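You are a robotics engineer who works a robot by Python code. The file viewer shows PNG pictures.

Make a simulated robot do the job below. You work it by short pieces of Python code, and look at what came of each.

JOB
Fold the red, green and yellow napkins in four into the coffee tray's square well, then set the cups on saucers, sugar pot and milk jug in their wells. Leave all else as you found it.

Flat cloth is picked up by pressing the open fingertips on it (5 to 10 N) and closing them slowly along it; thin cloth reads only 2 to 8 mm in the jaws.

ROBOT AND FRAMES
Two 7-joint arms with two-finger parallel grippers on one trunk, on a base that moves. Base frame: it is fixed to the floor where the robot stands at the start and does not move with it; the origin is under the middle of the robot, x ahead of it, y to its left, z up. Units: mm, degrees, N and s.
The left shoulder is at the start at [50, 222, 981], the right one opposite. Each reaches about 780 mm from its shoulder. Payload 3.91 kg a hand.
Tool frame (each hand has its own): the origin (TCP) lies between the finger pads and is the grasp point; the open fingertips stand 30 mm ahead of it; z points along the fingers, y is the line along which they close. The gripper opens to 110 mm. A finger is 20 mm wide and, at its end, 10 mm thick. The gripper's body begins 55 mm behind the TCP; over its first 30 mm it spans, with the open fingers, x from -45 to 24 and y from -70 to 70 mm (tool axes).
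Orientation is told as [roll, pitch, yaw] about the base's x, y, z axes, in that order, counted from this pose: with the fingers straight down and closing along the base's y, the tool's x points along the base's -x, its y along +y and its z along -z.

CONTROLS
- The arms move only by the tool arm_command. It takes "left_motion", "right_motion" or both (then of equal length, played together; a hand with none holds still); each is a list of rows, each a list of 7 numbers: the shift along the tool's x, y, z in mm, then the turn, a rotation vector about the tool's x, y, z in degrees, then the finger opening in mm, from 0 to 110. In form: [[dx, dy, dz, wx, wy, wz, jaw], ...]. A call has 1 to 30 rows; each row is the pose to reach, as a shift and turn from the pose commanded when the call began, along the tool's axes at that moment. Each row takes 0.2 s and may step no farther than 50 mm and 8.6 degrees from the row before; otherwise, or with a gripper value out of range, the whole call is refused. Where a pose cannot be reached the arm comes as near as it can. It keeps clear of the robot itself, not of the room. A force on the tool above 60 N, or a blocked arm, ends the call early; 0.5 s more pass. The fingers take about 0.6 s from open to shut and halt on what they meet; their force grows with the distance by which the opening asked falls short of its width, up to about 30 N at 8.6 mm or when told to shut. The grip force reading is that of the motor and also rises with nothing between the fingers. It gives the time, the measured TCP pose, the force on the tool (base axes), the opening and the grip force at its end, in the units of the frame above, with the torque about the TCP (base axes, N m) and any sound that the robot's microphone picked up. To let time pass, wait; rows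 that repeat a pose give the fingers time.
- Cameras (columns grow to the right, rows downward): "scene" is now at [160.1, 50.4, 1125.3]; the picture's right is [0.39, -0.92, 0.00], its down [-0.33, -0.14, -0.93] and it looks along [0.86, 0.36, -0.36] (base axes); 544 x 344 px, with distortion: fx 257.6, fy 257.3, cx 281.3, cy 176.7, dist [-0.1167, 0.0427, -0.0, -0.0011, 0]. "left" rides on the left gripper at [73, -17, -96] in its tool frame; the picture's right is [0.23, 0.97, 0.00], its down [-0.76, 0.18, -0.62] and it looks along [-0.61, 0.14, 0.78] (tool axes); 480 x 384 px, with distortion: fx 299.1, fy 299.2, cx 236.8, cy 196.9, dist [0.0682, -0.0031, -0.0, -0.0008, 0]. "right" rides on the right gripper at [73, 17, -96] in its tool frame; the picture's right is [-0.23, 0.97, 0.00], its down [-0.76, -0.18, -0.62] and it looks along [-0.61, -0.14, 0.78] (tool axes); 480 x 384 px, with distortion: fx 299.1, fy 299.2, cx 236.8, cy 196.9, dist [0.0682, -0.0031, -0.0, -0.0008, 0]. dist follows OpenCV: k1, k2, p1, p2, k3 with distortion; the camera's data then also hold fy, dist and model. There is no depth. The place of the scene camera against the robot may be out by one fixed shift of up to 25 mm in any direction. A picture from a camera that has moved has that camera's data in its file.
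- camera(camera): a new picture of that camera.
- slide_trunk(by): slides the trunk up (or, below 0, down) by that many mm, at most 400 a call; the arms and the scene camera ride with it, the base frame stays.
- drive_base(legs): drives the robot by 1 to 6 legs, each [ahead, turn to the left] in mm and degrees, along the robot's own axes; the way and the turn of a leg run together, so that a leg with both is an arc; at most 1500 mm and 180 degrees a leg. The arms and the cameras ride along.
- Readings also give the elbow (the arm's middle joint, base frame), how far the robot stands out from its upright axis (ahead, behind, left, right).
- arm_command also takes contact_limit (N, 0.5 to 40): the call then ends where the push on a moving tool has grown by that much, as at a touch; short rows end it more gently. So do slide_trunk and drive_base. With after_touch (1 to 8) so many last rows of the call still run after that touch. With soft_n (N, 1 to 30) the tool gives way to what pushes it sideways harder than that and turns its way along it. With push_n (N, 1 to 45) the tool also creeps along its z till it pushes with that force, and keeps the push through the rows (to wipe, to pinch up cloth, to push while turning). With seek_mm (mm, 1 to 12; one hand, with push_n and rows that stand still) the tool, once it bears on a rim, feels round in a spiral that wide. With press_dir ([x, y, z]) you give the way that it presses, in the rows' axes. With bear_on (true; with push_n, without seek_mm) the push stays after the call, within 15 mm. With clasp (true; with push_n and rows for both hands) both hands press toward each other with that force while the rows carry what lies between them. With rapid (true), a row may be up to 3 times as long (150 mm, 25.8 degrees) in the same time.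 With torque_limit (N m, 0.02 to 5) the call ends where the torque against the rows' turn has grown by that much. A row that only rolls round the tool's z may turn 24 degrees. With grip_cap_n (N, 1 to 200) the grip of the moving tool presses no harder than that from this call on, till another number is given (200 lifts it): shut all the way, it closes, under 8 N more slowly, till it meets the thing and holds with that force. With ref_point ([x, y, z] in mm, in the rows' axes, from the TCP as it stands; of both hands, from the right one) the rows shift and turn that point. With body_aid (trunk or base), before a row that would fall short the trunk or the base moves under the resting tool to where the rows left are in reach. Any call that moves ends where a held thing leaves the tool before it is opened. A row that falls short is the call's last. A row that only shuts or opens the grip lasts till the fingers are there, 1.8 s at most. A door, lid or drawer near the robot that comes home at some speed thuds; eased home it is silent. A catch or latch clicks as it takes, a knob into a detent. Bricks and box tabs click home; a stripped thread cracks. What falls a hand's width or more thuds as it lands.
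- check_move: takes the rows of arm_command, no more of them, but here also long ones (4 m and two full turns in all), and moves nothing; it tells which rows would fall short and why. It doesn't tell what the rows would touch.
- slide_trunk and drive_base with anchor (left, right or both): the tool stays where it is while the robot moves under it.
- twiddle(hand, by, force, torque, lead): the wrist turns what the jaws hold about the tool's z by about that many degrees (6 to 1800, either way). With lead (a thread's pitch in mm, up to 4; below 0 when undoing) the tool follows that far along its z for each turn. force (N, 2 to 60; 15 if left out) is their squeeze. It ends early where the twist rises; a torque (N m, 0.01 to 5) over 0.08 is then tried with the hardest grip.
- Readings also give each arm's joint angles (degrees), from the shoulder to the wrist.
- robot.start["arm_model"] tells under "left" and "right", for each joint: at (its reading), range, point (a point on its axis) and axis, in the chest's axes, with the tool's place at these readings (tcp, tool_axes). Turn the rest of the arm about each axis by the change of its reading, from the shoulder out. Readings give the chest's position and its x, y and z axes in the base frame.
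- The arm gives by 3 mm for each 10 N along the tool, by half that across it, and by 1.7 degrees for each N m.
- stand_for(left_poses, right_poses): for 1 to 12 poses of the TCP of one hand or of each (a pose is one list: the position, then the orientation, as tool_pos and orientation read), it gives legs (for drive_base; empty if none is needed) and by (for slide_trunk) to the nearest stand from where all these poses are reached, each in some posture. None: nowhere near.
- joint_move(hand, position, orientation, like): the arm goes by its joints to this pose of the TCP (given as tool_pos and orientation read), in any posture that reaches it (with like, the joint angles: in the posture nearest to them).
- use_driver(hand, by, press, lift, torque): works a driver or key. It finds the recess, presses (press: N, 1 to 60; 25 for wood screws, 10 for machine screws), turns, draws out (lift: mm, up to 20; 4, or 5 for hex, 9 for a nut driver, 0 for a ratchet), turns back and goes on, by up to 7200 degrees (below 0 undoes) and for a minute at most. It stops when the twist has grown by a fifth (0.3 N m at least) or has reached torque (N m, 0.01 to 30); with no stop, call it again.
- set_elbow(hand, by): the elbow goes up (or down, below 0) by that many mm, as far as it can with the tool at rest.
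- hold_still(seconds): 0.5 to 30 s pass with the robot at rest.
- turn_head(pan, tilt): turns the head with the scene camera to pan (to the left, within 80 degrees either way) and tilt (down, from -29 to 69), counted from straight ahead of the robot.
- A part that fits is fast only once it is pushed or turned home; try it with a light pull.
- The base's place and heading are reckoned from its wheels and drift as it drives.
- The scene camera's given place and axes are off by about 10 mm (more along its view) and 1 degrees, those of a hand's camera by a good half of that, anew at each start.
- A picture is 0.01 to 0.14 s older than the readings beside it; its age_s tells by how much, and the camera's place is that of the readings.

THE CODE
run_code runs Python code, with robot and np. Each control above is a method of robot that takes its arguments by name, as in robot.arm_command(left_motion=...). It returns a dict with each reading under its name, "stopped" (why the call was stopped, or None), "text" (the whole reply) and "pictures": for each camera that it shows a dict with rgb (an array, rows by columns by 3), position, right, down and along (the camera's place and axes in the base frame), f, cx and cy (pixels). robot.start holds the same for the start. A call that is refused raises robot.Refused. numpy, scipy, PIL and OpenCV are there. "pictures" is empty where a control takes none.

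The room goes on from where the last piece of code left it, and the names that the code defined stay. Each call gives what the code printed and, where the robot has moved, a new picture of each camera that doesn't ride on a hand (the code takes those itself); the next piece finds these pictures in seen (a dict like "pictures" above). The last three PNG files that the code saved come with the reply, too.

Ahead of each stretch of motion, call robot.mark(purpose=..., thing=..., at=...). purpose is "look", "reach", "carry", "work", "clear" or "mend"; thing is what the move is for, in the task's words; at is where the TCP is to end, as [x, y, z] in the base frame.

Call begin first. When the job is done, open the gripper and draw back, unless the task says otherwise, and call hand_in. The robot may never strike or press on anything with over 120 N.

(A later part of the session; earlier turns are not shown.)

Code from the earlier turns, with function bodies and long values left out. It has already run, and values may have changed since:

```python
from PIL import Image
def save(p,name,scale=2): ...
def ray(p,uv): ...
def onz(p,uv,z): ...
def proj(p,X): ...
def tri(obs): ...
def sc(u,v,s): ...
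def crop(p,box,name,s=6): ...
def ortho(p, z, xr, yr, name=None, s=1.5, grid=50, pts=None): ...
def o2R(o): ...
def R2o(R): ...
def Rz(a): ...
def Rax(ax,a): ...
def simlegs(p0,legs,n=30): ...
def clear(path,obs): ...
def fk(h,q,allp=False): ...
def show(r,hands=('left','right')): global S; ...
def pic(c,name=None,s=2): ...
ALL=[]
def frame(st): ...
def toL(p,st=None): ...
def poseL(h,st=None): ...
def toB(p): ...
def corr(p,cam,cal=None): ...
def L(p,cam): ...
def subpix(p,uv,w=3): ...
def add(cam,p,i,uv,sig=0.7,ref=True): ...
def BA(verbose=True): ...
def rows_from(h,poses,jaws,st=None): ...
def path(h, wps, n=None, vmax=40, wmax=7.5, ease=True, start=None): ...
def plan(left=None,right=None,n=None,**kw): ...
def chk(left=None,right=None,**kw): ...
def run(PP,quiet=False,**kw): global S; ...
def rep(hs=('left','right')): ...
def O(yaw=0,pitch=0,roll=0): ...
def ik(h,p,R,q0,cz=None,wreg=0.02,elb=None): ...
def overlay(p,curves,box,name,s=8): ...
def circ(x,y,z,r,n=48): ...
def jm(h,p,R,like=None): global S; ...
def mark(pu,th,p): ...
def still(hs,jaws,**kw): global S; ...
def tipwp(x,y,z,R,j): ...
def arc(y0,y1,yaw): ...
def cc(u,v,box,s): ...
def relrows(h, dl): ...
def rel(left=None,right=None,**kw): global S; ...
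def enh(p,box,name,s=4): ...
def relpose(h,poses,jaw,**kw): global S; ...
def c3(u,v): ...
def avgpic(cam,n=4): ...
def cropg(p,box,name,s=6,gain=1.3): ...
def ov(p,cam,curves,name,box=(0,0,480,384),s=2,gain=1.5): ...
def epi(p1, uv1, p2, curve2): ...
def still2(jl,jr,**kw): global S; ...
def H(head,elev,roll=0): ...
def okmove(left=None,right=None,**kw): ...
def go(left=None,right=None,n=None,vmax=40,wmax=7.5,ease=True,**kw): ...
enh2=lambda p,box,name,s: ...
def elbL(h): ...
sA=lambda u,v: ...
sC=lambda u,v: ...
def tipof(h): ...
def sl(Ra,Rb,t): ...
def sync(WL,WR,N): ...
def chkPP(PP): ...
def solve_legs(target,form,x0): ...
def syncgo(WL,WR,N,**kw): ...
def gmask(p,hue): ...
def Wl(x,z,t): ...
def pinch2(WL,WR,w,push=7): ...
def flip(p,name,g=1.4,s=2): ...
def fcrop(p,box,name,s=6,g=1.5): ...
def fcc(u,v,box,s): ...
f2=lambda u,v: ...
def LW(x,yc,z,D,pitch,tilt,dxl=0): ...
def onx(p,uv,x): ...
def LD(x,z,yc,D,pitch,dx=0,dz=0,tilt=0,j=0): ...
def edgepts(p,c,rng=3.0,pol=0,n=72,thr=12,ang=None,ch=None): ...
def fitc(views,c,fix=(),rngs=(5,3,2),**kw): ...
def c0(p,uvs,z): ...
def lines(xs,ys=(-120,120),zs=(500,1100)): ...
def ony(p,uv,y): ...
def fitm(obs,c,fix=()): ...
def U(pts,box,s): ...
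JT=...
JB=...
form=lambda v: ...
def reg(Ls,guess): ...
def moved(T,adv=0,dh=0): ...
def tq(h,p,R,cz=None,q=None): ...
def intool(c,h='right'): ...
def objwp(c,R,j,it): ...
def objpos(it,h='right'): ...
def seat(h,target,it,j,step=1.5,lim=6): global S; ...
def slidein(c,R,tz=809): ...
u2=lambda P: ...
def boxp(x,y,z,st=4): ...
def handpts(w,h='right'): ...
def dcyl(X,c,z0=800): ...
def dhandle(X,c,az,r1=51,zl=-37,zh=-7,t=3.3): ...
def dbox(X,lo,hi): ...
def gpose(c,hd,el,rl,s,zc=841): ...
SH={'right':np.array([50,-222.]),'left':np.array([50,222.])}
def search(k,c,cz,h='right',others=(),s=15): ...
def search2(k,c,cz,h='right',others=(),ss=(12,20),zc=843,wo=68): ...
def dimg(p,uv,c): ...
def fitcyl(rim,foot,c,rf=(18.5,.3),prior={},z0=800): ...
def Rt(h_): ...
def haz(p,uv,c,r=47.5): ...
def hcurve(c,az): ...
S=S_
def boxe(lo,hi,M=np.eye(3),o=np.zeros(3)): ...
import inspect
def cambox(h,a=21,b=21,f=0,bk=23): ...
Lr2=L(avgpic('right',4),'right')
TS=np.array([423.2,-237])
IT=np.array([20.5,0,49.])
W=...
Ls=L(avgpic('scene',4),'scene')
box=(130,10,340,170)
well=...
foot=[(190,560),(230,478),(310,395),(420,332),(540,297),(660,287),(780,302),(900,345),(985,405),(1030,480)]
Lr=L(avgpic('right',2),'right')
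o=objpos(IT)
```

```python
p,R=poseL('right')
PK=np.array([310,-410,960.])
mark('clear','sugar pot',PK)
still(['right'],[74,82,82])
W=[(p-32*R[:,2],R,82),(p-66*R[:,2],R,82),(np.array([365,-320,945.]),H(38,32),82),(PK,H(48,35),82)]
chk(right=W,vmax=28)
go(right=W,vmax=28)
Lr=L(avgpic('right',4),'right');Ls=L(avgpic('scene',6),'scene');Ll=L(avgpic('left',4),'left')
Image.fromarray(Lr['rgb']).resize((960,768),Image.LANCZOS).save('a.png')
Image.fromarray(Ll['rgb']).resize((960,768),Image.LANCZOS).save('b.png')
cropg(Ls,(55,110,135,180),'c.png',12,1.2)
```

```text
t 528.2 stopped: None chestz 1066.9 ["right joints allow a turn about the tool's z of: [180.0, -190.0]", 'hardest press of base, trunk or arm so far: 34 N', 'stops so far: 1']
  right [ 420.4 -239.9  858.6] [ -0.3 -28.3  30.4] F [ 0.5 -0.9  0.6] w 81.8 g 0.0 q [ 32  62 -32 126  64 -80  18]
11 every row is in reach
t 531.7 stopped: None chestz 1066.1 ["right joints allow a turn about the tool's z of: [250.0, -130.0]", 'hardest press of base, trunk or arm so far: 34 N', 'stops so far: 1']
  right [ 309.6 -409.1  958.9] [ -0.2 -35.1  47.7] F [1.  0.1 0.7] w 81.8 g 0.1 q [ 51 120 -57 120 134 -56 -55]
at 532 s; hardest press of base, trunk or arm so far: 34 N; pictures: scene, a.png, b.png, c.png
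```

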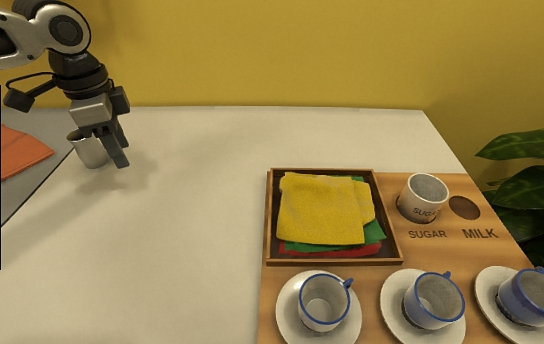

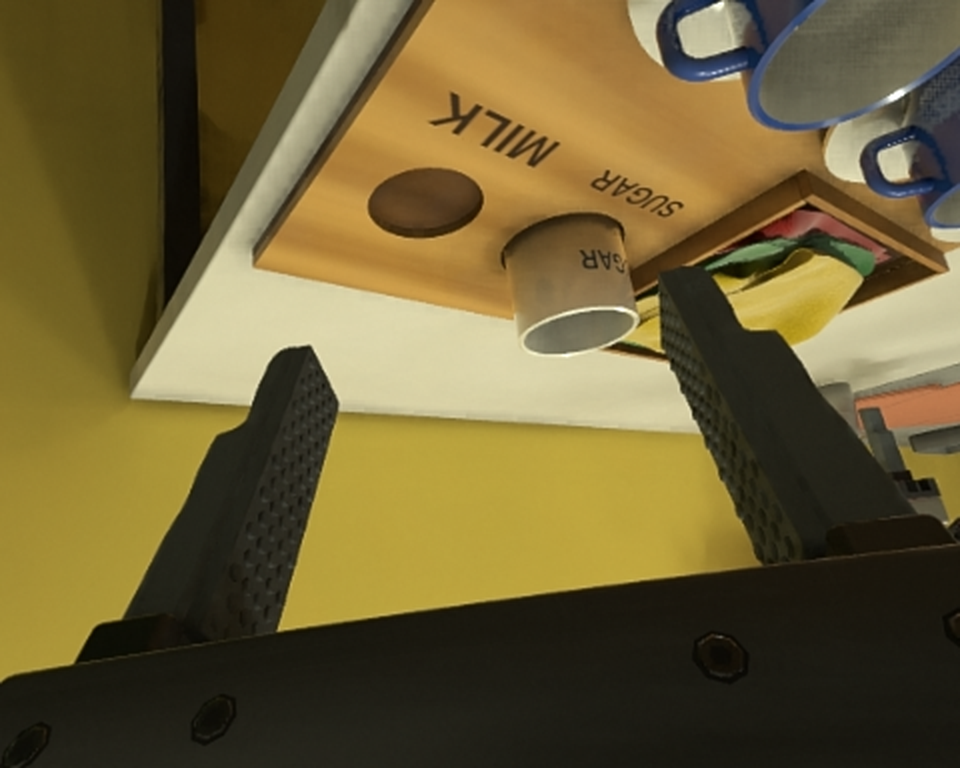

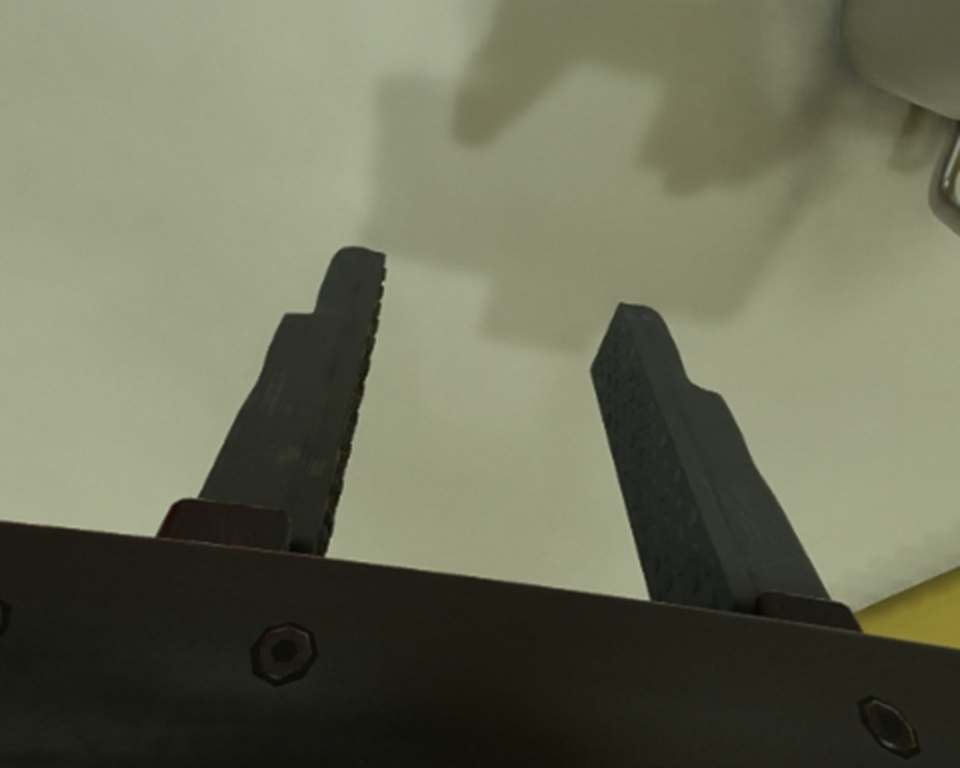

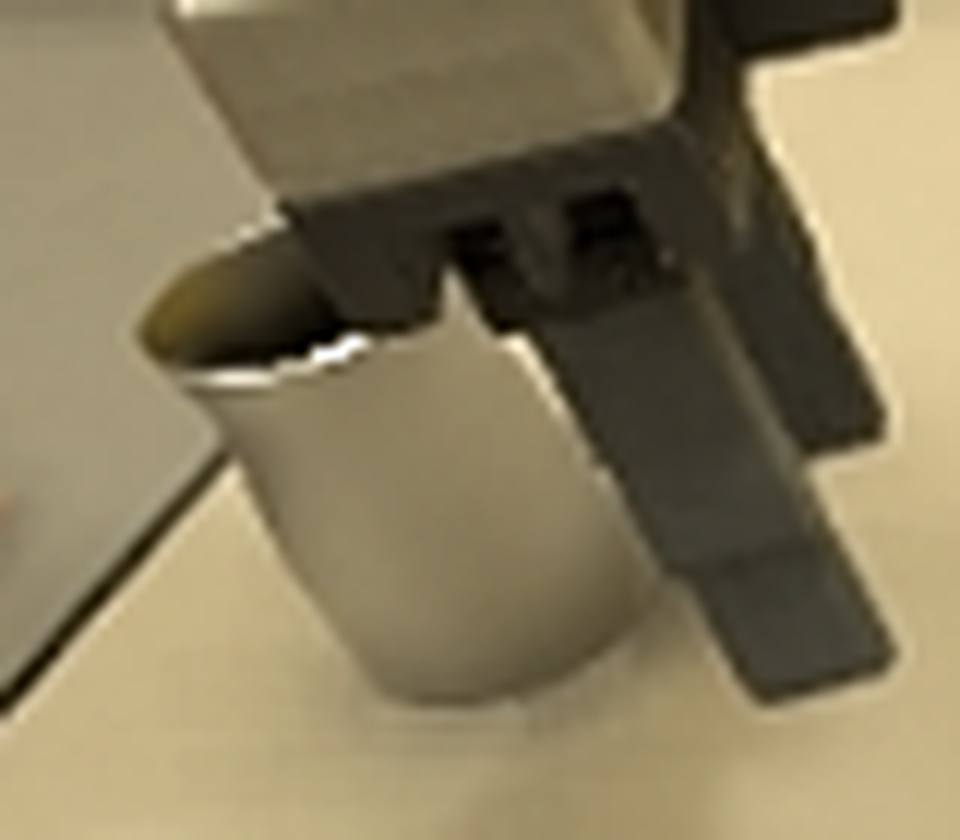

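```python
box=(55,110,135,180)
foot=[(372,680),(410,700),(460,707),(530,690),(590,655),(635,615),(652,580)]
rim=[(200,278),(250,240),(250,382),(310,365),(370,343),(430,305)]
footL=u2([(838,10),(840,45),(855,72),(885,92),(920,107)])
v=fitcyl([(Ls,U(rim,box,12))],[(Ls,U(foot,box,12)),(Ll,footL)],[550,414,872,26],rf=(25.5,1),prior={3:(25.5,1)})
JG=v[:4].copy();print(JT,JB)
overlay(Ls,[circ(*JG),circ(JG[0],JG[1],800,v[4])],box,'a.png',12)
overlay(Ll,[circ(*JG),circ(JG[0],JG[1],800,v[4])],(380,0,480,140),'b.png',6)
WMk=fitc([Lr,Ls],[423.1,-332,810,28.2],pol=1,ch=(1,0,0),rngs=(3,2))
fitc([Lr],[423.1,-332,810,28.2],fix=(2,),pol=1,ch=(1,0,0),rngs=(3,2));fitc([Ls],[423.1,-332,810,28.2],fix=(2,),pol=1,ch=(1,0,0),rngs=(3,2))
overlay(Lr,[circ(*WMk),circ(424.8,-237,864,33.6)],(160,60,340,200),'c.png',6)
print(haz(Ll,u2([(931,195)])[0],JG,r=48))
```

```text
[552.  411.1 872.6  25.1  26.9] rms 1.24
[708.2 187.7 865.9  26.2] [700.5 182.8 800.   26.1]
[ 423.3 -331.4  810.8   28.2] [72, 72] med 0.17
[ 424.4 -330.8  810.    28.3] [72] med 0.06
[ 423.  -332.1  810.    28.3] [72] med 0.06
[(array([587.5, 378.8, 811.9]), np.float64(-42.3)), (array([531.2, 367.9, 880.4]), np.float64(-115.7))]
at 532 s; hardest press of base, trunk or arm so far: 34 N; pictures: a.png, b.png, c.png
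```

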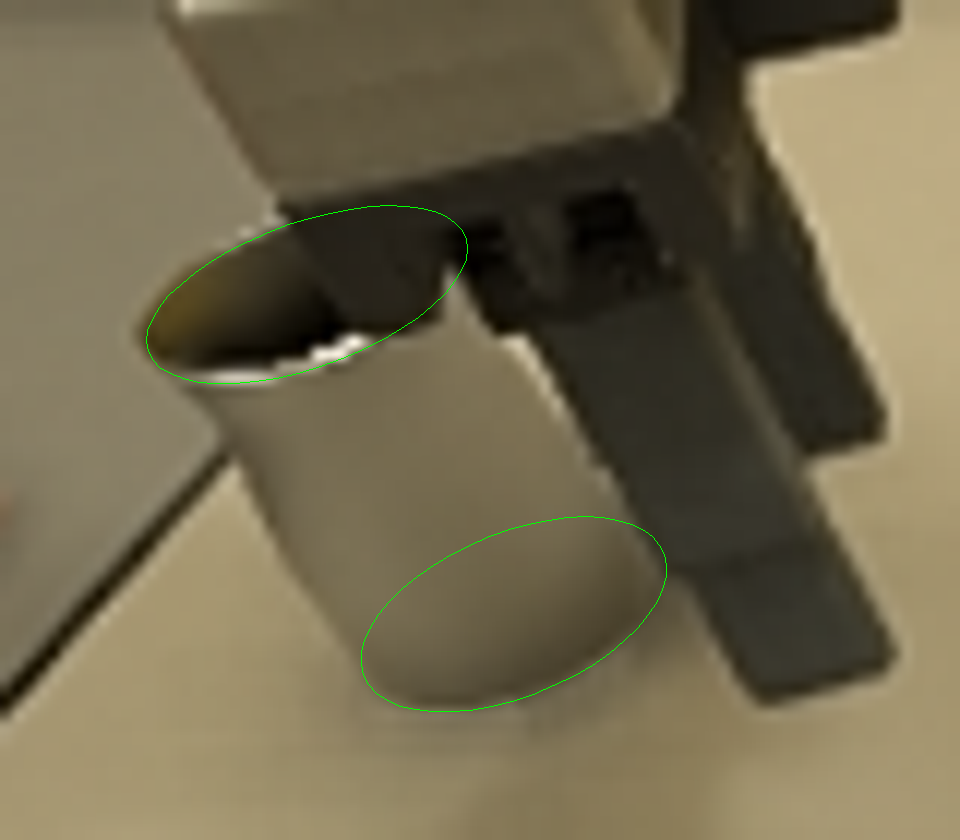

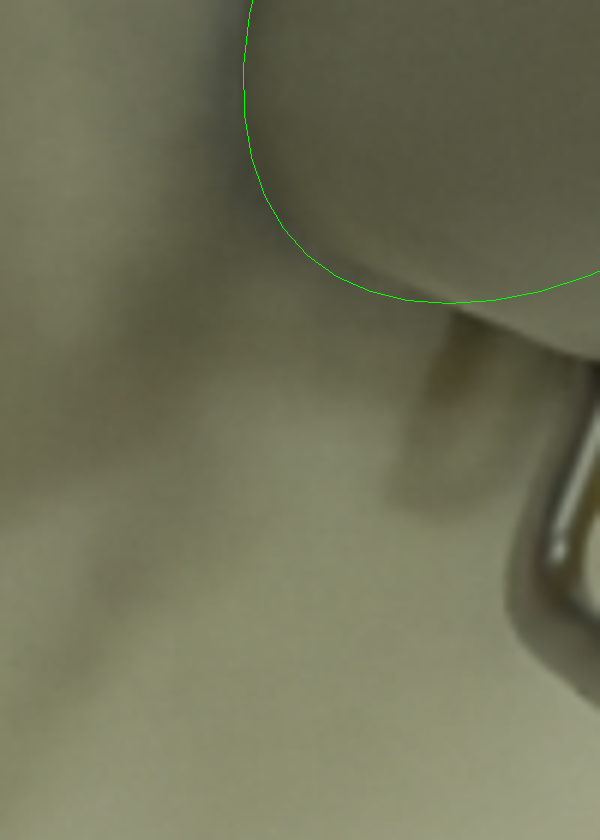

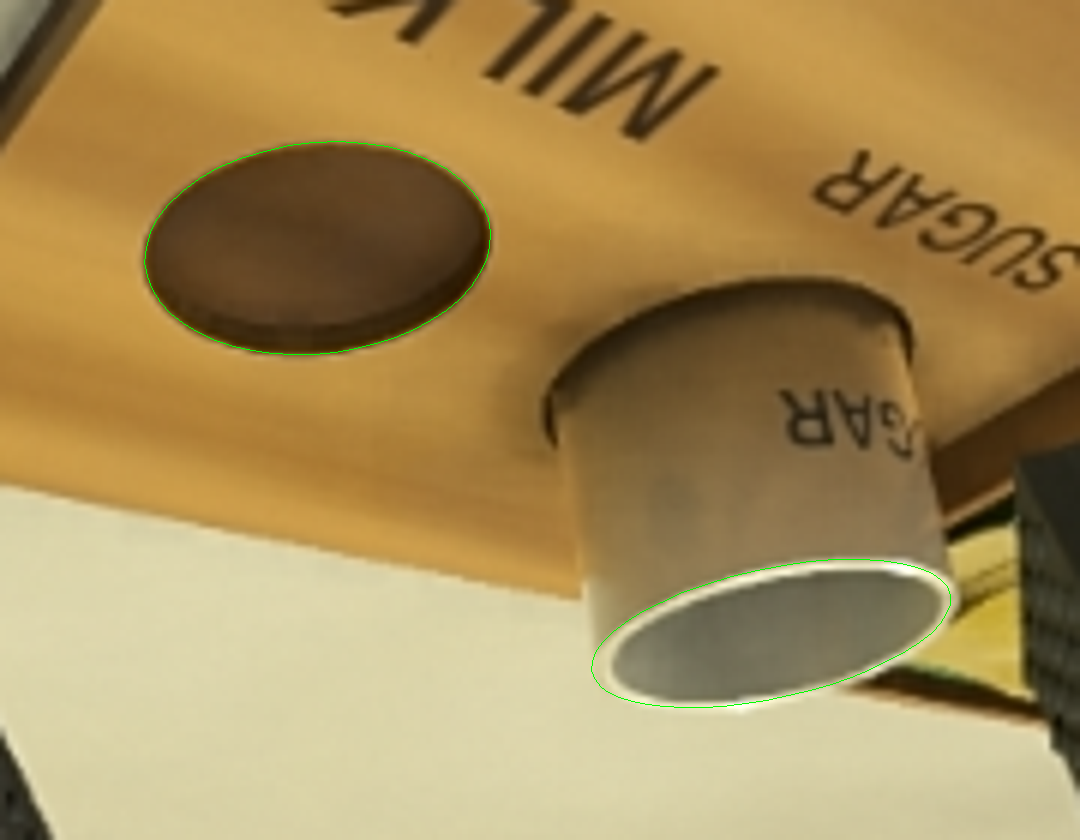

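```python
q=np.array(S['left_joint angles']);print(q,[ (j['range']) for j in robot.start['arm_model']['left']['joints']] if 'joints' in robot.start['arm_model']['left'] else robot.start['arm_model']['left'].keys())
TM=np.array([423.6,-331.4]);SPw=np.array([424.8,-237,864.3,33.8])
Fj,Bj=handpts(66,'left');CBl=np.vstack(cambox('left',19,13.5,0,27))
cups=[np.array([249,-42,870,28.5]),np.array([248.3,-177.3,870,28.5]),np.array([249,-312,870,28.5])]
for el in (30,34,38,42):
  for hd in (-47,-38):
    pg,Rg=gpose(JG,hd,el,0,8,850);print('grasp',hd,el,tq('left',pg,Rg,1066,q))
  for hd in (-45,-55,-65):
    pw,Rw=gpose(TM,hd,el,0,8,855.5);D=np.linalg.norm(pw-190*Rw[:,2]-np.r_[SH['left'],1066])
    XF=Fj@Rw.T+pw;XB=Bj@Rw.T+pw
    print('  place',hd,el,round(D),tq('left',pw,Rw,1066,q),'clr',round(float(dcyl(XF,SPw))),round(float(dcyl(XB,SPw))),round(float(dcyl(CBl@Rw.T+pw,SPw))),round(min(float(dcyl(XB,c)) for c in cups)))
```

```text
[ 96.   51.6 -96.1  85.6  93.8 -89.  -31.3] dict_keys(['at', 'range', 'point', 'axis', 'slides', 'tcp', 'tool_axes'])
grasp -47 30 [81, 64, -86, 68, 110, -64, -50] e=0.0 elb=[197, 481, -21]
grasp -38 30 [83, 66, -88, 73, 106, -59, -37] e=0.0 elb=[187, 487, -16]
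  place -45 30 572 [80, -23, -90, 63, 58, -57, 46] e=45.0 elb=[312, 88, -46] clr 15 34 64 48
  place -55 30 570 [80, -23, -90, 61, 64, -55, 33] e=38.9 elb=[312, 88, -44] clr 21 34 50 66
  place -65 30 571 [81, -23, -90, 59, 71, -52, 20] e=35.1 elb=[313, 88, -42] clr 28 30 38 67
grasp -47 34 [79, 66, -84, 68, 114, -62, -52] e=0.0 elb=[189, 485, -24]
grasp -38 34 [81, 68, -88, 74, 109, -56, -39] e=0.0 elb=[178, 491, -19]
  place -45 34 561 [79, -23, -90, 64, 54, -56, 48] e=38.9 elb=[311, 88, -52] clr 13 30 61 46
  place -55 34 559 [79, -23, -90, 62, 60, -53, 35] e=31.8 elb=[312, 88, -49] clr 19 30 46 61
  place -65 34 561 [80, -23, -90, 59, 68, -51, 21] e=27.2 elb=[312, 88, -46] clr 26 24 33 64
grasp -47 38 [77, 67, -82, 69, 117, -59, -56] e=0.0 elb=[182, 488, -29]
grasp -38 38 [79, 70, -87, 75, 113, -52, -42] e=0.0 elb=[170, 494, -22]
  place -45 38 551 [77, -23, -90, 65, 49, -56, 50] e=33.0 elb=[310, 88, -59] clr 12 26 60 45
  place -55 38 549 [78, -23, -90, 62, 56, -52, 37] e=24.9 elb=[310, 88, -55] clr 17 26 44 55
  place -65 38 550 [79, -23, -90, 59, 65, -49, 22] e=19.6 elb=[311, 88, -51] clr 23 20 29 62
grasp -47 42 [73, 68, -79, 69, 121, -57, -59] e=0.0 elb=[176, 491, -34]
grasp -38 42 [77, 71, -85, 76, 117, -48, -46] e=0.0 elb=[162, 497, -25]
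  place -45 42 542 [76, -23, -90, 66, 43, -55, 53] e=27.5 elb=[308, 88, -66] clr 10 22 59 44
  place -55 42 539 [77, -23, -90, 63, 51, -50, 40] e=18.3 elb=[309, 88, -61] clr 14 22 43 50
  place -65 42 541 [78, -23, -90, 60, 62, -46, 24] e=12.2 elb=[310, 88, -56] clr 20 16 27 57
at 532 s; hardest press of base, trunk or arm so far: 34 N; pictures: none, as the robot has not moved
```

```python
print(robot.start['stands out'],S['stands out'],S['robot x, y, heading'])
print(robot.start['text'][:2500])
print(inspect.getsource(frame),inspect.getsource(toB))
c,hdg=frame(S)
def poseB(p,R): return [*map(float,toB(p)),*map(float,R2o(Rz(hdg)@R))]
for el,hd in((34,-55),(34,-65),(40,-65)):
    pw,Rw=gpose(TM,hd,el,0,8,855.5)
    r=robot.stand_for(left_poses=[poseB(pw,Rw),poseB(pw+[0,0,30],Rw)]);print(el,hd,r['text'] if isinstance(r,dict) and 'text' in r else r)
```

```text
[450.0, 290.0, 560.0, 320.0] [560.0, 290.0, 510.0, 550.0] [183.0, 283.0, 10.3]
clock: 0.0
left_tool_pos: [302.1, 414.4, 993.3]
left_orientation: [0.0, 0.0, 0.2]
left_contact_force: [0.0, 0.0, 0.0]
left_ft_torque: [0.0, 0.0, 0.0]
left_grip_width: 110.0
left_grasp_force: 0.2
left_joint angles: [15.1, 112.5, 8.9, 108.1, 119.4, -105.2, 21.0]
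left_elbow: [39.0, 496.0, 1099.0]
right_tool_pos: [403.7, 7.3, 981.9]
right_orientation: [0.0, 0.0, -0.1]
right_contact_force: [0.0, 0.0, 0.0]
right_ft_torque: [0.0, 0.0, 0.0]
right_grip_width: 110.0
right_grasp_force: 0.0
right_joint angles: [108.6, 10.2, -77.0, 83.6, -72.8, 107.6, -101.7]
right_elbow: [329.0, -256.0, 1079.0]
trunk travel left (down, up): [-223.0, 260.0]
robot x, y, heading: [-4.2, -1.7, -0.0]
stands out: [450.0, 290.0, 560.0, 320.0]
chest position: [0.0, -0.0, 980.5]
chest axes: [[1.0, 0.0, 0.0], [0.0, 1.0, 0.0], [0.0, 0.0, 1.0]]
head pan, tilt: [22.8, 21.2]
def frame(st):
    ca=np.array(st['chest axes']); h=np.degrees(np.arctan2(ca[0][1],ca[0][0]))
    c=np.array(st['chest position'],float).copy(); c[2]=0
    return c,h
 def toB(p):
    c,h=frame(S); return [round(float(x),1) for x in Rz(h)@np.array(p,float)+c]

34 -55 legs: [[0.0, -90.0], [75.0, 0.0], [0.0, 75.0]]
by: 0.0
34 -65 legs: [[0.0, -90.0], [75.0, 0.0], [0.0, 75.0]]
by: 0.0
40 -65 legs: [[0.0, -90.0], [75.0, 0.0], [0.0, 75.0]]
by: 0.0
at 532 s; hardest press of base, trunk or arm so far: 34 N; pictures: scene
```

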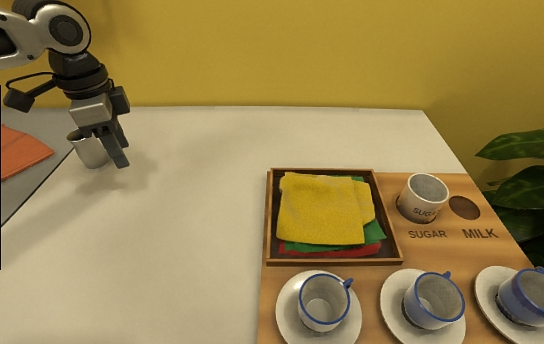

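```python
g=lambda p,ga=0.6:Image.fromarray((255*(p['rgb']/255.)**ga).astype('u1'))
g(Lr2).resize((1200,960),Image.LANCZOS).save('a.png')
for uv in [(160,100),(197,100),(165,280),(198,250)]:
    d=ray(Lr,u2([uv])[0])[0];o=Lr['position'];print(uv,[ (o+d*(x-o[0])/d[0]).round() for x in (700,740)])
print(onz(Lr,u2([(130,398)])[0],800))
cands=[(k,v) for k,v in globals().items() if isinstance(v,dict) and 'rgb' in v and 'along' in v]
for k,v in cands: print(k,np.round(v['position']),np.round(v['along'],2))
print(type(ALL),len(ALL))
```

```text
(160, 100) [array([ 700., -393.,  552.]), array([ 740., -386.,  516.])]
(197, 100) [array([ 700., -364.,  538.]), array([ 740., -354.,  500.])]
(165, 280) [array([ 700., -391.,  726.]), array([ 740., -383.,  704.])]
(198, 250) [array([ 700., -366.,  692.]), array([ 740., -356.,  667.])]
[ 779.6 -400.2  800. ]
a1 [ 171.  510. 1075.] [ 0.7  0.1 -0.7]
a [ 146.  519. 1206.] [ 0.7  0.1 -0.7]
aL [ 148.    6. 1212.] [ 0.7 -0.  -0.7]
bL [ 359.  214. 1097.] [ 0.3 -0.6 -0.7]
cL [ 366. -184. 1104.] [ 0.3  0.6 -0.8]
pl [ 381.  913. 1080.] [ 0.5 -0.4 -0.8]
p3 [  56.  131. 1155.] [ 0.2  1.  -0.2]
cprev [ 338. -116.  826.] [0.3 0.6 0.8]
q2 [-214. 1563. 1000.] [-0.6 -0.3 -0.8]
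ps [ 325.  313. 1160.] [ 0.7  0.1 -0.7]
Ls [ 148.    6. 1165.] [ 0.7 -0.  -0.7]
Lr [ 220. -486.  988.] [ 0.7  0.6 -0.3]
Ll [452. 352. 977.] [ 0.4 -0.5 -0.8]
Ll1 [396. 238. 950.] [ 0.3 -0.9  0.2]
Ll2 [485. 153. 936.] [ 0.1 -0.9  0.3]
Lp [ 148.    6. 1327.] [ 0.7 -0.  -0.7]
PJ1 [ 486.   19. 1090.] [ 0.6 -0.1 -0.8]
PJs [ 148.    6. 1256.] [ 0.7 -0.  -0.7]
PT1s [ 148.    6. 1257.] [ 0.7 -0.  -0.7]
PT1r [ 486. -353. 1116.] [ 0.6 -0.1 -0.8]
PN_r [ 465. -231. 1038.] [ 0.6 -0.2 -0.8]
PN_s [ 148.    6. 1257.] [ 0.7 -0.  -0.7]
PS396 [ 148.    6. 1257.] [ 0.7 -0.  -0.7]
PSc [ 148.    6. 1257.] [ 0.7 -0.  -0.7]
PS0 [ 148.    6. 1257.] [ 0.7 -0.  -0.7]
PR0 [ 465. -231. 1038.] [ 0.6 -0.2 -0.8]
P3 [ 567. -341.  953.] [ 0.1  0.6 -0.8]
P3b [ 566. -340.  930.] [ 0.1  0.6 -0.8]
PS1 [ 148.    6. 1258.] [ 0.7 -0.  -0.7]
P430 [ 348. -401.  980.] [ 0.2  0.6 -0.8]
PR1 [ 568. -114.  928.] [ 0.1  0.8 -0.6]
PC1 [544. -33. 915.] [ 0.9  0.3 -0.2]
PS2 [ 148.    6. 1165.] [ 0.7 -0.  -0.7]
pa [820. 223. 869.] [ 0.7  0.8 -0.1]
La [ 622. -180.  861.] [ 0.8  0.6 -0.1]
pb [817. 220. 879.] [ 0.7  0.8 -0.1]
Lb [ 618. -183.  870.] [ 0.8  0.6 -0.1]
PC2 [ 589. -212.  902.] [ 0.8  0.6 -0.1]
Lq [ 148.    6. 1165.] [ 0.7 -0.  -0.7]
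Lr2 [ 223. -438.  896.] [ 0.2  1.  -0.2]
<class 'list'> 695
at 532 s; hardest press of base, trunk or arm so far: 34 N; pictures: a.png
```

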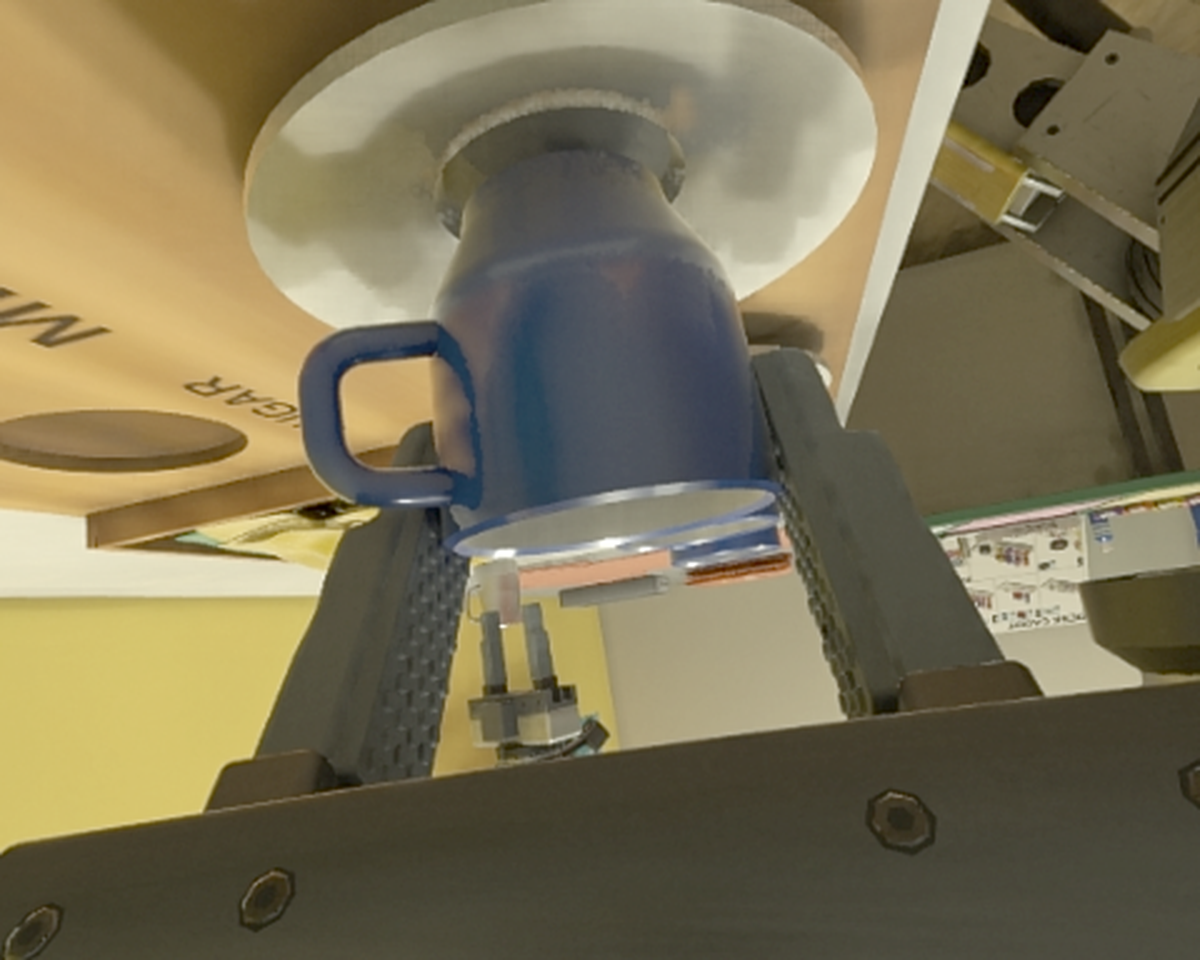

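```python
res=[];last=None
for i,(c,p) in enumerate(ALL):
    q_=toL(p);key=(c,*np.round(q_['position'],-1))
    if key==last: continue
    last=key
    n=0
    for X in [(250,-250,150),(100,-270,150),(250,250,150),(100,270,150),(0,-270,150),(0,270,150)]:
        d=np.array(X)-q_['position'];z=d@q_['along']
        if z>0 and abs(d@q_['right']/z)<.8 and abs(d@q_['down']/z)<.62: n+=1
    if n: res.append((i,c,n,p['state']['robot x, y, heading'],q_['position'].round(),q_['along'].round(1)))
for r in res: print(r)
```

```text
, -0.8]))
(11, 'left', 1, [18.9, 486.3, 9.1], array([286., 250., 930.]), array([ 0.5, -0.6, -0.7]))
(12, 'right', 1, [18.9, 486.3, 9.1], array([ 285., -155.,  927.]), array([ 0.5,  0.6, -0.6]))
(14, 'left', 1, [19.0, 486.3, 9.1], array([282., 250., 925.]), array([ 0.5, -0.6, -0.6]))
(15, 'right', 1, [19.0, 486.3, 9.1], array([ 283., -153.,  926.]), array([ 0.5,  0.6, -0.7]))
(17, 'left', 1, [19.0, 486.3, 9.1], array([282., 250., 925.]), array([ 0.5, -0.6, -0.6]))
(18, 'right', 1, [19.0, 486.3, 9.1], array([ 283., -153.,  926.]), array([ 0.5,  0.6, -0.7]))
(20, 'left', 3, [19.0, 486.3, 9.1], array([351., 248., 931.]), array([ 0.1, -0.6, -0.8]))
(21, 'right', 3, [19.0, 486.3, 9.1], array([ 354., -152.,  928.]), array([ 0.1,  0.6, -0.8]))
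(22, 'left', 3, [18.9, 486.3, 9.1], array([340., 247., 929.]), array([ 0.1, -0.6, -0.8]))
(23, 'right', 3, [18.9, 486.3, 9.1], array([ 342., -151.,  928.]), array([ 0.1,  0.6, -0.8]))
(25, 'left', 3, [18.9, 486.4, 9.1], array([431., 243., 927.]), array([ 0.1, -0.6, -0.8]))
(26, 'right', 3, [18.9, 486.4, 9.1], array([ 434., -157.,  927.]), array([ 0.1,  0.6, -0.8]))
(27, 'left', 3, [19.0, 486.4, 9.1], array([431., 244., 926.]), array([ 0.1, -0.6, -0.8]))
(28, 'right', 3, [19.0, 486.4, 9.1], array([ 433., -157.,  927.]), array([ 0.1,  0.6, -0.8]))
(29, 'left', 3, [19.0, 486.3, 9.1], array([ 377.,  244., 1096.]), array([ 0.3, -0.6, -0.7]))
(30, 'right', 3, [19.0, 486.3, 9.1], array([ 376., -158., 1096.]), array([ 0.3,  0.6, -0.7]))
(32, 'left', 3, [18.9, 486.4, 9.1], array([547., 243., 940.]), array([-0.1, -0.6, -0.8]))
(33, 'right', 3, [18.9, 486.4, 9.1], array([ 548., -158.,  939.]), array([-0.1,  0.6, -0.8]))
(40, 'left', 1, [18.9, 486.3, 9.1], array([ 336.,  371., 1074.]), array([ 0.5, -0.3, -0.8]))
(54, 'left', 1, [-193.6, 1110.8, 98.6], array([ 336.,  370., 1074.]), array([ 0.5, -0.3, -0.8]))
(60, 'left', 1, [-193.6, 1110.8, 98.6], array([ 336.,  370., 1074.]), array([ 0.5, -0.3, -0.8]))
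(68, 'left', 6, [-193.6, 1111.3, 98.7], array([ 507.,  250., 1000.]), array([-0.5, -0.4, -0.8]))
(70, 'right', 3, [-193.6, 1111.3, 98.7], array([ 451.,  -50., 1000.]), array([-0.2,  0.6, -0.8]))
(75, 'left', 6, [-193.6, 1111.3, 98.7], array([511., 225., 927.]), array([-0.6, -0.2, -0.8]))
(76, 'right', 3, [-193.6, 1111.3, 98.7], array([461., -53., 927.]), array([-0.2,  0.6, -0.8]))
(77, 'left', 6, [-193.6, 1111.3, 98.7], array([512., 225., 926.]), array([-0.6, -0.2, -0.8]))
(78, 'right', 3, [-193.6, 1111.3, 98.7], array([462., -53., 927.]), array([-0.2,  0.6, -0.8]))
(82, 'left', 6, [-193.6, 1111.3, 98.7], array([ 496.,  220., 1014.]), array([-0.6, -0.3, -0.8]))
(85, 'right', 3, [-193.6, 1111.3, 98.7], array([ 370., -198., 1054.]), array([ 0.2,  0.6, -0.8]))
(125, 'right', 6, [-137.8, 723.0, 98.3], array([ 473., -124., 1290.]), array([-0.1,  0.2, -1. ]))
(126, 'left', 4, [-137.8, 723.0, 98.3], array([ 470.,  141., 1304.]), array([-0. ,  0.3, -1. ]))
(131, 'right', 2, [-1.3, 488.8, 10.5], array([ 290., -123.,  945.]), array([ 0.4,  0.2, -0.9]))
(132, 'left', 1, [-1.3, 488.8, 10.5], array([285., 137., 948.]), array([ 0.5,  0.3, -0.8]))
(136, 'left', 3, [-1.3, 488.8, 10.5], array([ 454.,  217., 1006.]), array([ 0.1, -0.6, -0.8]))
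(138, 'right', 3, [-1.3, 488.8, 10.5], array([ 429., -173., 1006.]), array([ 0.2,  0.6, -0.8]))
(142, 'left', 3, [-1.3, 488.8, 10.5], array([433., 217., 926.]), array([ 0.1, -0.6, -0.8]))
(143, 'right', 3, [-1.3, 488.8, 10.5], array([ 434., -177.,  927.]), array([ 0.2,  0.6, -0.8]))
(144, 'left', 3, [-1.3, 488.8, 10.5], array([ 361.,  220., 1107.]), array([ 0.3, -0.6, -0.7]))
(145, 'right', 3, [-1.3, 488.8, 10.5], array([ 362., -177., 1108.]), array([ 0.3,  0.6, -0.7]))
(148, 'left', 3, [-1.3, 488.8, 10.5], array([567., 220., 940.]), array([-0.1, -0.6, -0.8]))
(149, 'right', 3, [-1.3, 488.8, 10.5], array([ 515., -170.,  946.]), array([ 0. ,  0.6, -0.8]))
(152, 'left', 3, [-1.3, 488.8, 10.5], array([468., 261., 985.]), array([-0.1, -0.6, -0.8]))
(154, 'right', 3, [-1.3, 488.8, 10.5], array([ 340., -118.,  986.]), array([ 0.3,  0.5, -0.8]))
(156, 'left', 3, [-1.3, 488.8, 10.5], array([468., 262., 926.]), array([-0.1, -0.6, -0.8]))
(157, 'right', 3, [-1.3, 488.8, 10.5], array([ 339., -119.,  926.]), array([ 0.3,  0.5, -0.8]))
(160, 'left', 3, [-1.3, 488.8, 10.5], array([478., 257., 953.]), array([-0.1, -0.6, -0.8]))
(161, 'right', 3, [-1.3, 488.8, 10.5], array([ 353., -124.,  959.]), array([ 0.3,  0.5, -0.8]))
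(162, 'left', 3, [-1.3, 488.8, 10.5], array([ 549.,  217., 1017.]), array([ 0.1, -0.6, -0.8]))
(163, 'right', 3, [-1.3, 488.8, 10.5], array([ 526., -181., 1025.]), array([ 0.2,  0.6, -0.8]))
(166, 'left', 3, [-1.3, 488.8, 10.5], array([421., 218., 942.]), array([ 0.1, -0.6, -0.8]))
(167, 'right', 3, [-1.3, 488.8, 10.5], array([ 386., -180.,  942.]), array([ 0.2,  0.6, -0.8]))
(198, 'right', 2, [-162.2, 1079.9, 96.2], array([ 370., -366., 1081.]), array([ 0.4,  0.5, -0.8]))
(209, 'right', 2, [-162.2, 1079.9, 96.2], array([ 370., -366., 1081.]), array([ 0.4,  0.5, -0.8]))
(215, 'left', 1, [-162.2, 1079.9, 96.2], array([ 337.,  360., 1076.]), array([ 0.5, -0.3, -0.8]))
(223, 'right', 3, [-162.2, 1080.3, 96.2], array([ 452., -289., 1033.]), array([ 0.1,  0.6, -0.8]))
(233, 'left', 1, [-162.2, 1080.2, 96.2], array([ 337.,  360., 1076.]), array([ 0.5, -0.3, -0.8]))
(247, 'left', 2, [-162.2, 1080.3, 96.2], array([ 337.,  360., 1191.]), array([ 0.5, -0.3, -0.8]))
(251, 'right', 6, [-162.2, 1080.3, 96.2], array([ 456., -107., 1362.]), array([ 0.1, -0.2, -1. ]))
(263, 'right', 2, [-162.2, 1080.3, 96.2], array([ 397., -131., 1348.]), array([ 0.5,  0. , -0.9]))
(272, 'right', 2, [-162.2, 1080.3, 96.2], array([ 397., -131., 1348.]), array([ 0.5,  0. , -0.9]))
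(313, 'right', 1, [-11.0, 486.8, 9.0], array([ 616., -224., 1176.]), array([ 0.3,  0.7, -0.7]))
(320, 'left', 3, [-10.9, 486.8, 9.0], array([463., 183., 934.]), array([-0.3, -0.7, -0.7]))
(321, 'right', 3, [-10.9, 486.8, 9.0], array([ 445., -206.,  938.]), array([-0.3,  0.7, -0.7]))
(325, 'left', 3, [-10.9, 486.8, 9.0], array([ 439.,  199., 1040.]), array([ 0.1, -0.6, -0.8]))
(327, 'right', 3, [-10.9, 486.8, 9.0], array([ 438., -222., 1041.]), array([ 0.1,  0.6, -0.8]))
(332, 'left', 3, [-10.9, 486.8, 9.0], array([ 403.,  195., 1012.]), array([ 0.1, -0.6, -0.8]))
(351, 'left', 3, [-10.9, 486.8, 9.0], array([ 445.,  182., 1049.]), array([ 0.2, -0.6, -0.8]))
(353, 'right', 3, [-10.9, 486.8, 9.0], array([ 447., -211., 1049.]), array([ 0.2,  0.6, -0.8]))
(363, 'left', 1, [-10.9, 486.7, 9.0], array([ 508.,  218., 1039.]), array([ 0.4, -0.6, -0.7]))
(365, 'right', 1, [-10.9, 486.7, 9.0], array([ 509., -181., 1037.]), array([ 0.5,  0.5, -0.7]))
(368, 'left', 2, [-10.9, 486.8, 9.0], array([ 454.,  360., 1080.]), array([ 0.4, -0.5, -0.8]))
(471, 'right', 3, [183.0, 283.0, 10.3], array([ 564., -334.,  957.]), array([ 0.1,  0.6, -0.8]))
(477, 'right', 3, [183.0, 283.0, 10.3], array([ 564., -333.,  934.]), array([ 0.1,  0.6, -0.8]))
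(483, 'right', 3, [183.0, 283.1, 10.3], array([ 564., -310.,  935.]), array([ 0.1,  0.6, -0.8]))
(490, 'right', 3, [183.0, 283.1, 10.3], array([ 563., -312.,  960.]), array([ 0.1,  0.6, -0.8]))
(493, 'right', 3, [183.0, 283.1, 10.3], array([ 346., -394.,  985.]), array([ 0.2,  0.6, -0.8]))
(508, 'right', 4, [183.0, 283.1, 10.3], array([ 207., -377.,  941.]), array([ 0.3,  0.5, -0.8]))
(514, 'right', 4, [183.0, 283.1, 10.3], array([ 206., -376.,  964.]), array([ 0.3,  0.5, -0.8]))
(517, 'right', 3, [183.0, 283.0, 10.3], array([ 567., -200.,  958.]), array([ 0.1,  0.6, -0.8]))
(521, 'right', 2, [183.0, 283.1, 10.3], array([ 566., -174.,  935.]), array([ 0.1,  0.6, -0.8]))
(526, 'right', 3, [183.0, 283.0, 10.3], array([ 185., -216.,  952.]), array([ 0.5,  0.3, -0.8]))
(528, 'right', 3, [183.0, 283.0, 10.3], array([ 185., -216.,  941.]), array([ 0.5,  0.3, -0.8]))
(529, 'right', 3, [183.0, 283.1, 10.3], array([ 187., -217.,  961.]), array([ 0.5,  0.3, -0.8]))
(691, 'left', 1, [183.0, 283.0, 10.3], array([454., 359., 986.]), array([ 0.4, -0.5, -0.8]))
at 532 s; hardest press of base, trunk or arm so far: 34 N; pictures: none, as the robot has not moved
```

```python
def seg(a,b,n=20): return np.linspace(np.array(a,float),np.array(b,float),n)
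for i,nm in((514,'a.png'),(125,'b.png'),(529,'c.png')):
    c_,p=ALL[i];q_=L(p,c_);q_=dict(q_);q_['rgb']=np.array(g(q_,.55))
    cv=[seg((100,-250,0),(300,-250,0)),seg((300,-250,0),(300,250,0)),seg((100,250,0),(300,250,0))]
    overlay(q_,cv,(0,0,480,384),nm,2)
```

```text
at 532 s; hardest press of base, trunk or arm so far: 34 N; pictures: a.png, b.png, c.png
```

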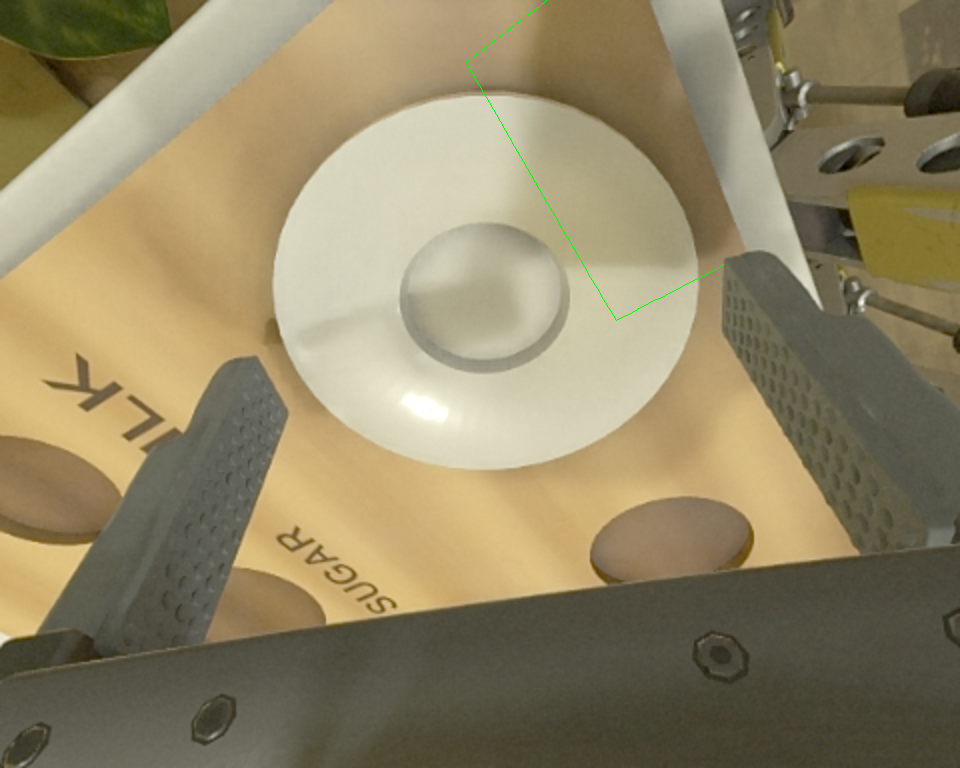

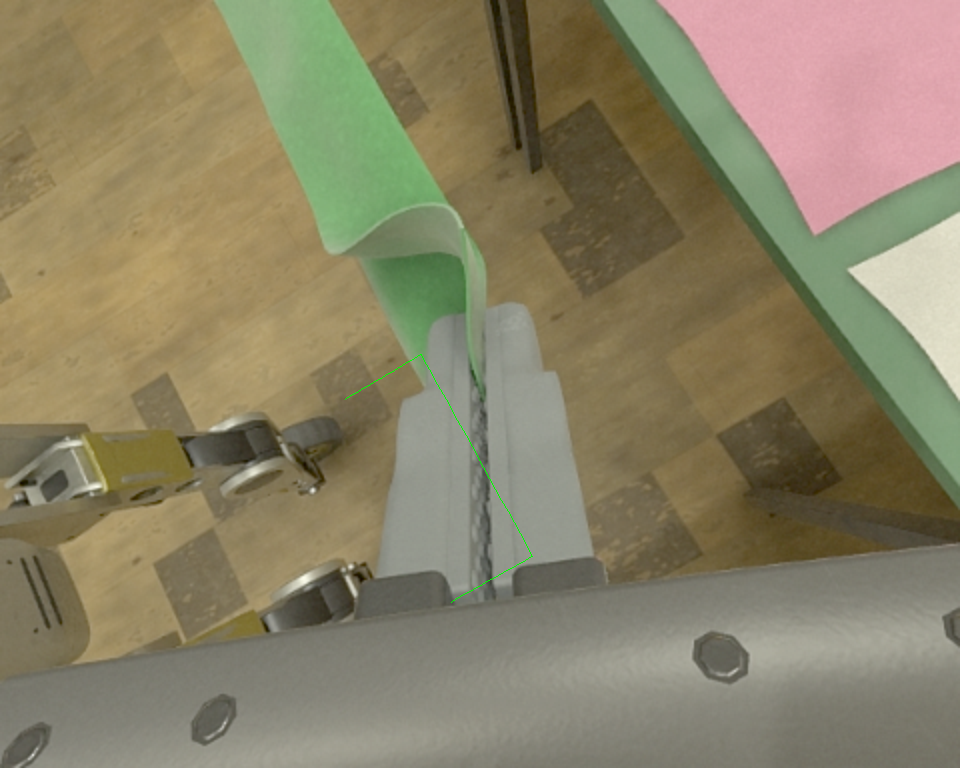

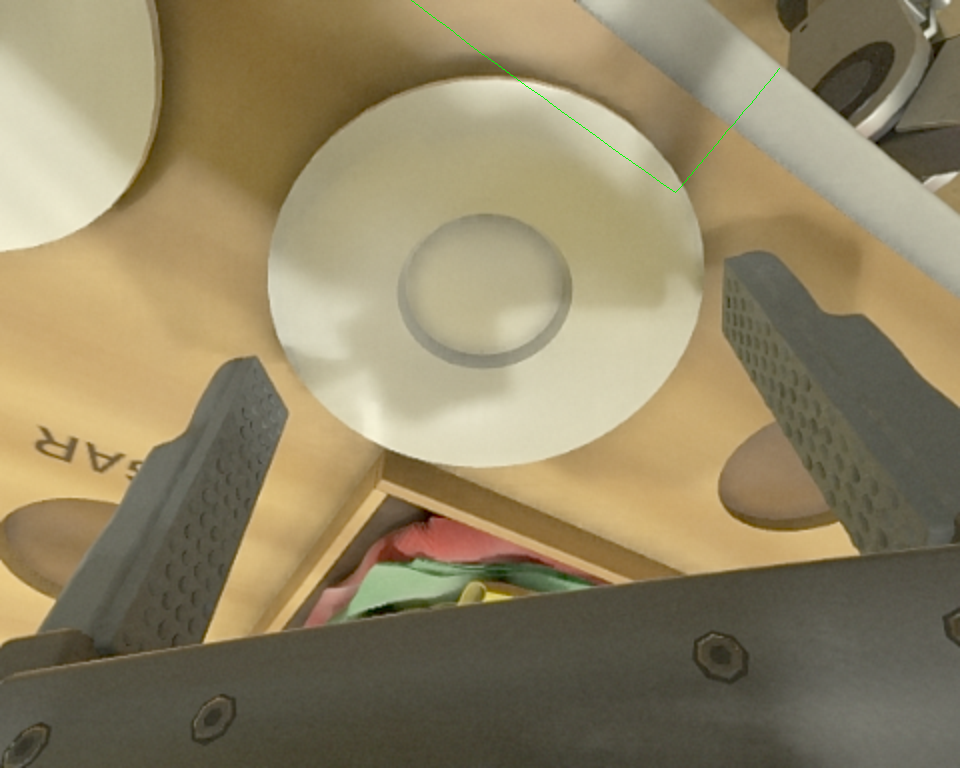

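```python
for i,nm in((82,'a.png'),(251,'b.png'),(125,'c.png')):
    c_,p=ALL[i];q_=dict(L(p,c_));q_['rgb']=np.array(g(q_,.55));cz_=p['state']['chest position'][2];zt=785+cz_-1066;print(i,cz_)
    cv=[seg((125,-200,zt),(125,200,zt)),seg((0,-200,zt),(125,-200,zt)),seg((0,200,zt),(125,200,zt))]
    overlay(q_,cv,(0,0,480,384),nm,2)
q=np.array(S['left_joint angles'])
def moved(X,b,th): # local coordinates after an arc of length b (back<0), turn th
    d=b*np.array([np.cos(np.radians(th/2)),np.sin(np.radians(th/2))]);return Rz(-th)[:2,:2]@(np.array(X[:2])-d)
for th in(-11,-13,-15,-17):
  for b in(0,-25):
    j=moved(JG,b,th);t=moved(TM,b,th)
    pg,Rg=gpose(j,-45-th,33,0,8,850);pw,Rw=gpose(t,-52,33,0,8,855.5)
    print(th,b,j.round(),t.round(),tq('left',pg,Rg,1066,q),tq('left',pw,Rw,1066,q))
```

```text
82 1091.7
251 1227.9
125 1232.1
-11 0 [463. 509.] [ 479. -244.] [86, 85, -95, 79, 116, -57, -50] e=0.0 elb=[94, 517, -5] [83, -17, -90, 59, 68, -59, 29] e=0.1 elb=[327, 116, -33]
-11 -25 [488. 511.] [ 504. -242.] [83, 80, -92, 72, 117, -59, -51] e=0.0 elb=[119, 512, -9] [84, -19, -91, 52, 73, -56, 23] e=0.1 elb=[324, 108, -29]
-13 0 [445. 525.] [ 487. -228.] [88, 89, -98, 80, 117, -57, -50] e=0.0 elb=[76, 519, -3] [83, -14, -90, 62, 68, -59, 29] e=0.0 elb=[332, 132, -34]
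-13 -25 [470. 528.] [ 512. -225.] [85, 84, -94, 74, 117, -58, -51] e=0.0 elb=[102, 516, -6] [84, -15, -91, 55, 73, -56, 22] e=0.0 elb=[330, 124, -30]
-15 0 [427. 540.] [ 495. -210.] [90, 92, -100, 81, 117, -57, -50] e=0.0 elb=[58, 520, -3] [83, -11, -90, 65, 68, -59, 28] e=0.0 elb=[337, 148, -35]
-15 -25 [452. 543.] [ 520. -207.] [87, 87, -97, 75, 118, -58, -51] e=0.0 elb=[84, 518, -4] [84, -12, -90, 58, 73, -56, 22] e=0.0 elb=[335, 141, -30]
-17 0 [408. 555.] [ 502. -193.] [92, 96, -102, 82, 116, -57, -51] e=0.0 elb=[40, 520, -4] [83, -7, -89, 67, 69, -59, 27] e=0.0 elb=[340, 164, -36]
-17 -25 [432. 558.] [ 527. -189.] [89, 91, -99, 77, 118, -58, -52] e=0.0 elb=[66, 520, -3] [84, -9, -90, 60, 73, -56, 21] e=0.0 elb=[340, 158, -31]
at 532 s; hardest press of base, trunk or arm so far: 34 N; pictures: a.png, b.png, c.png
```

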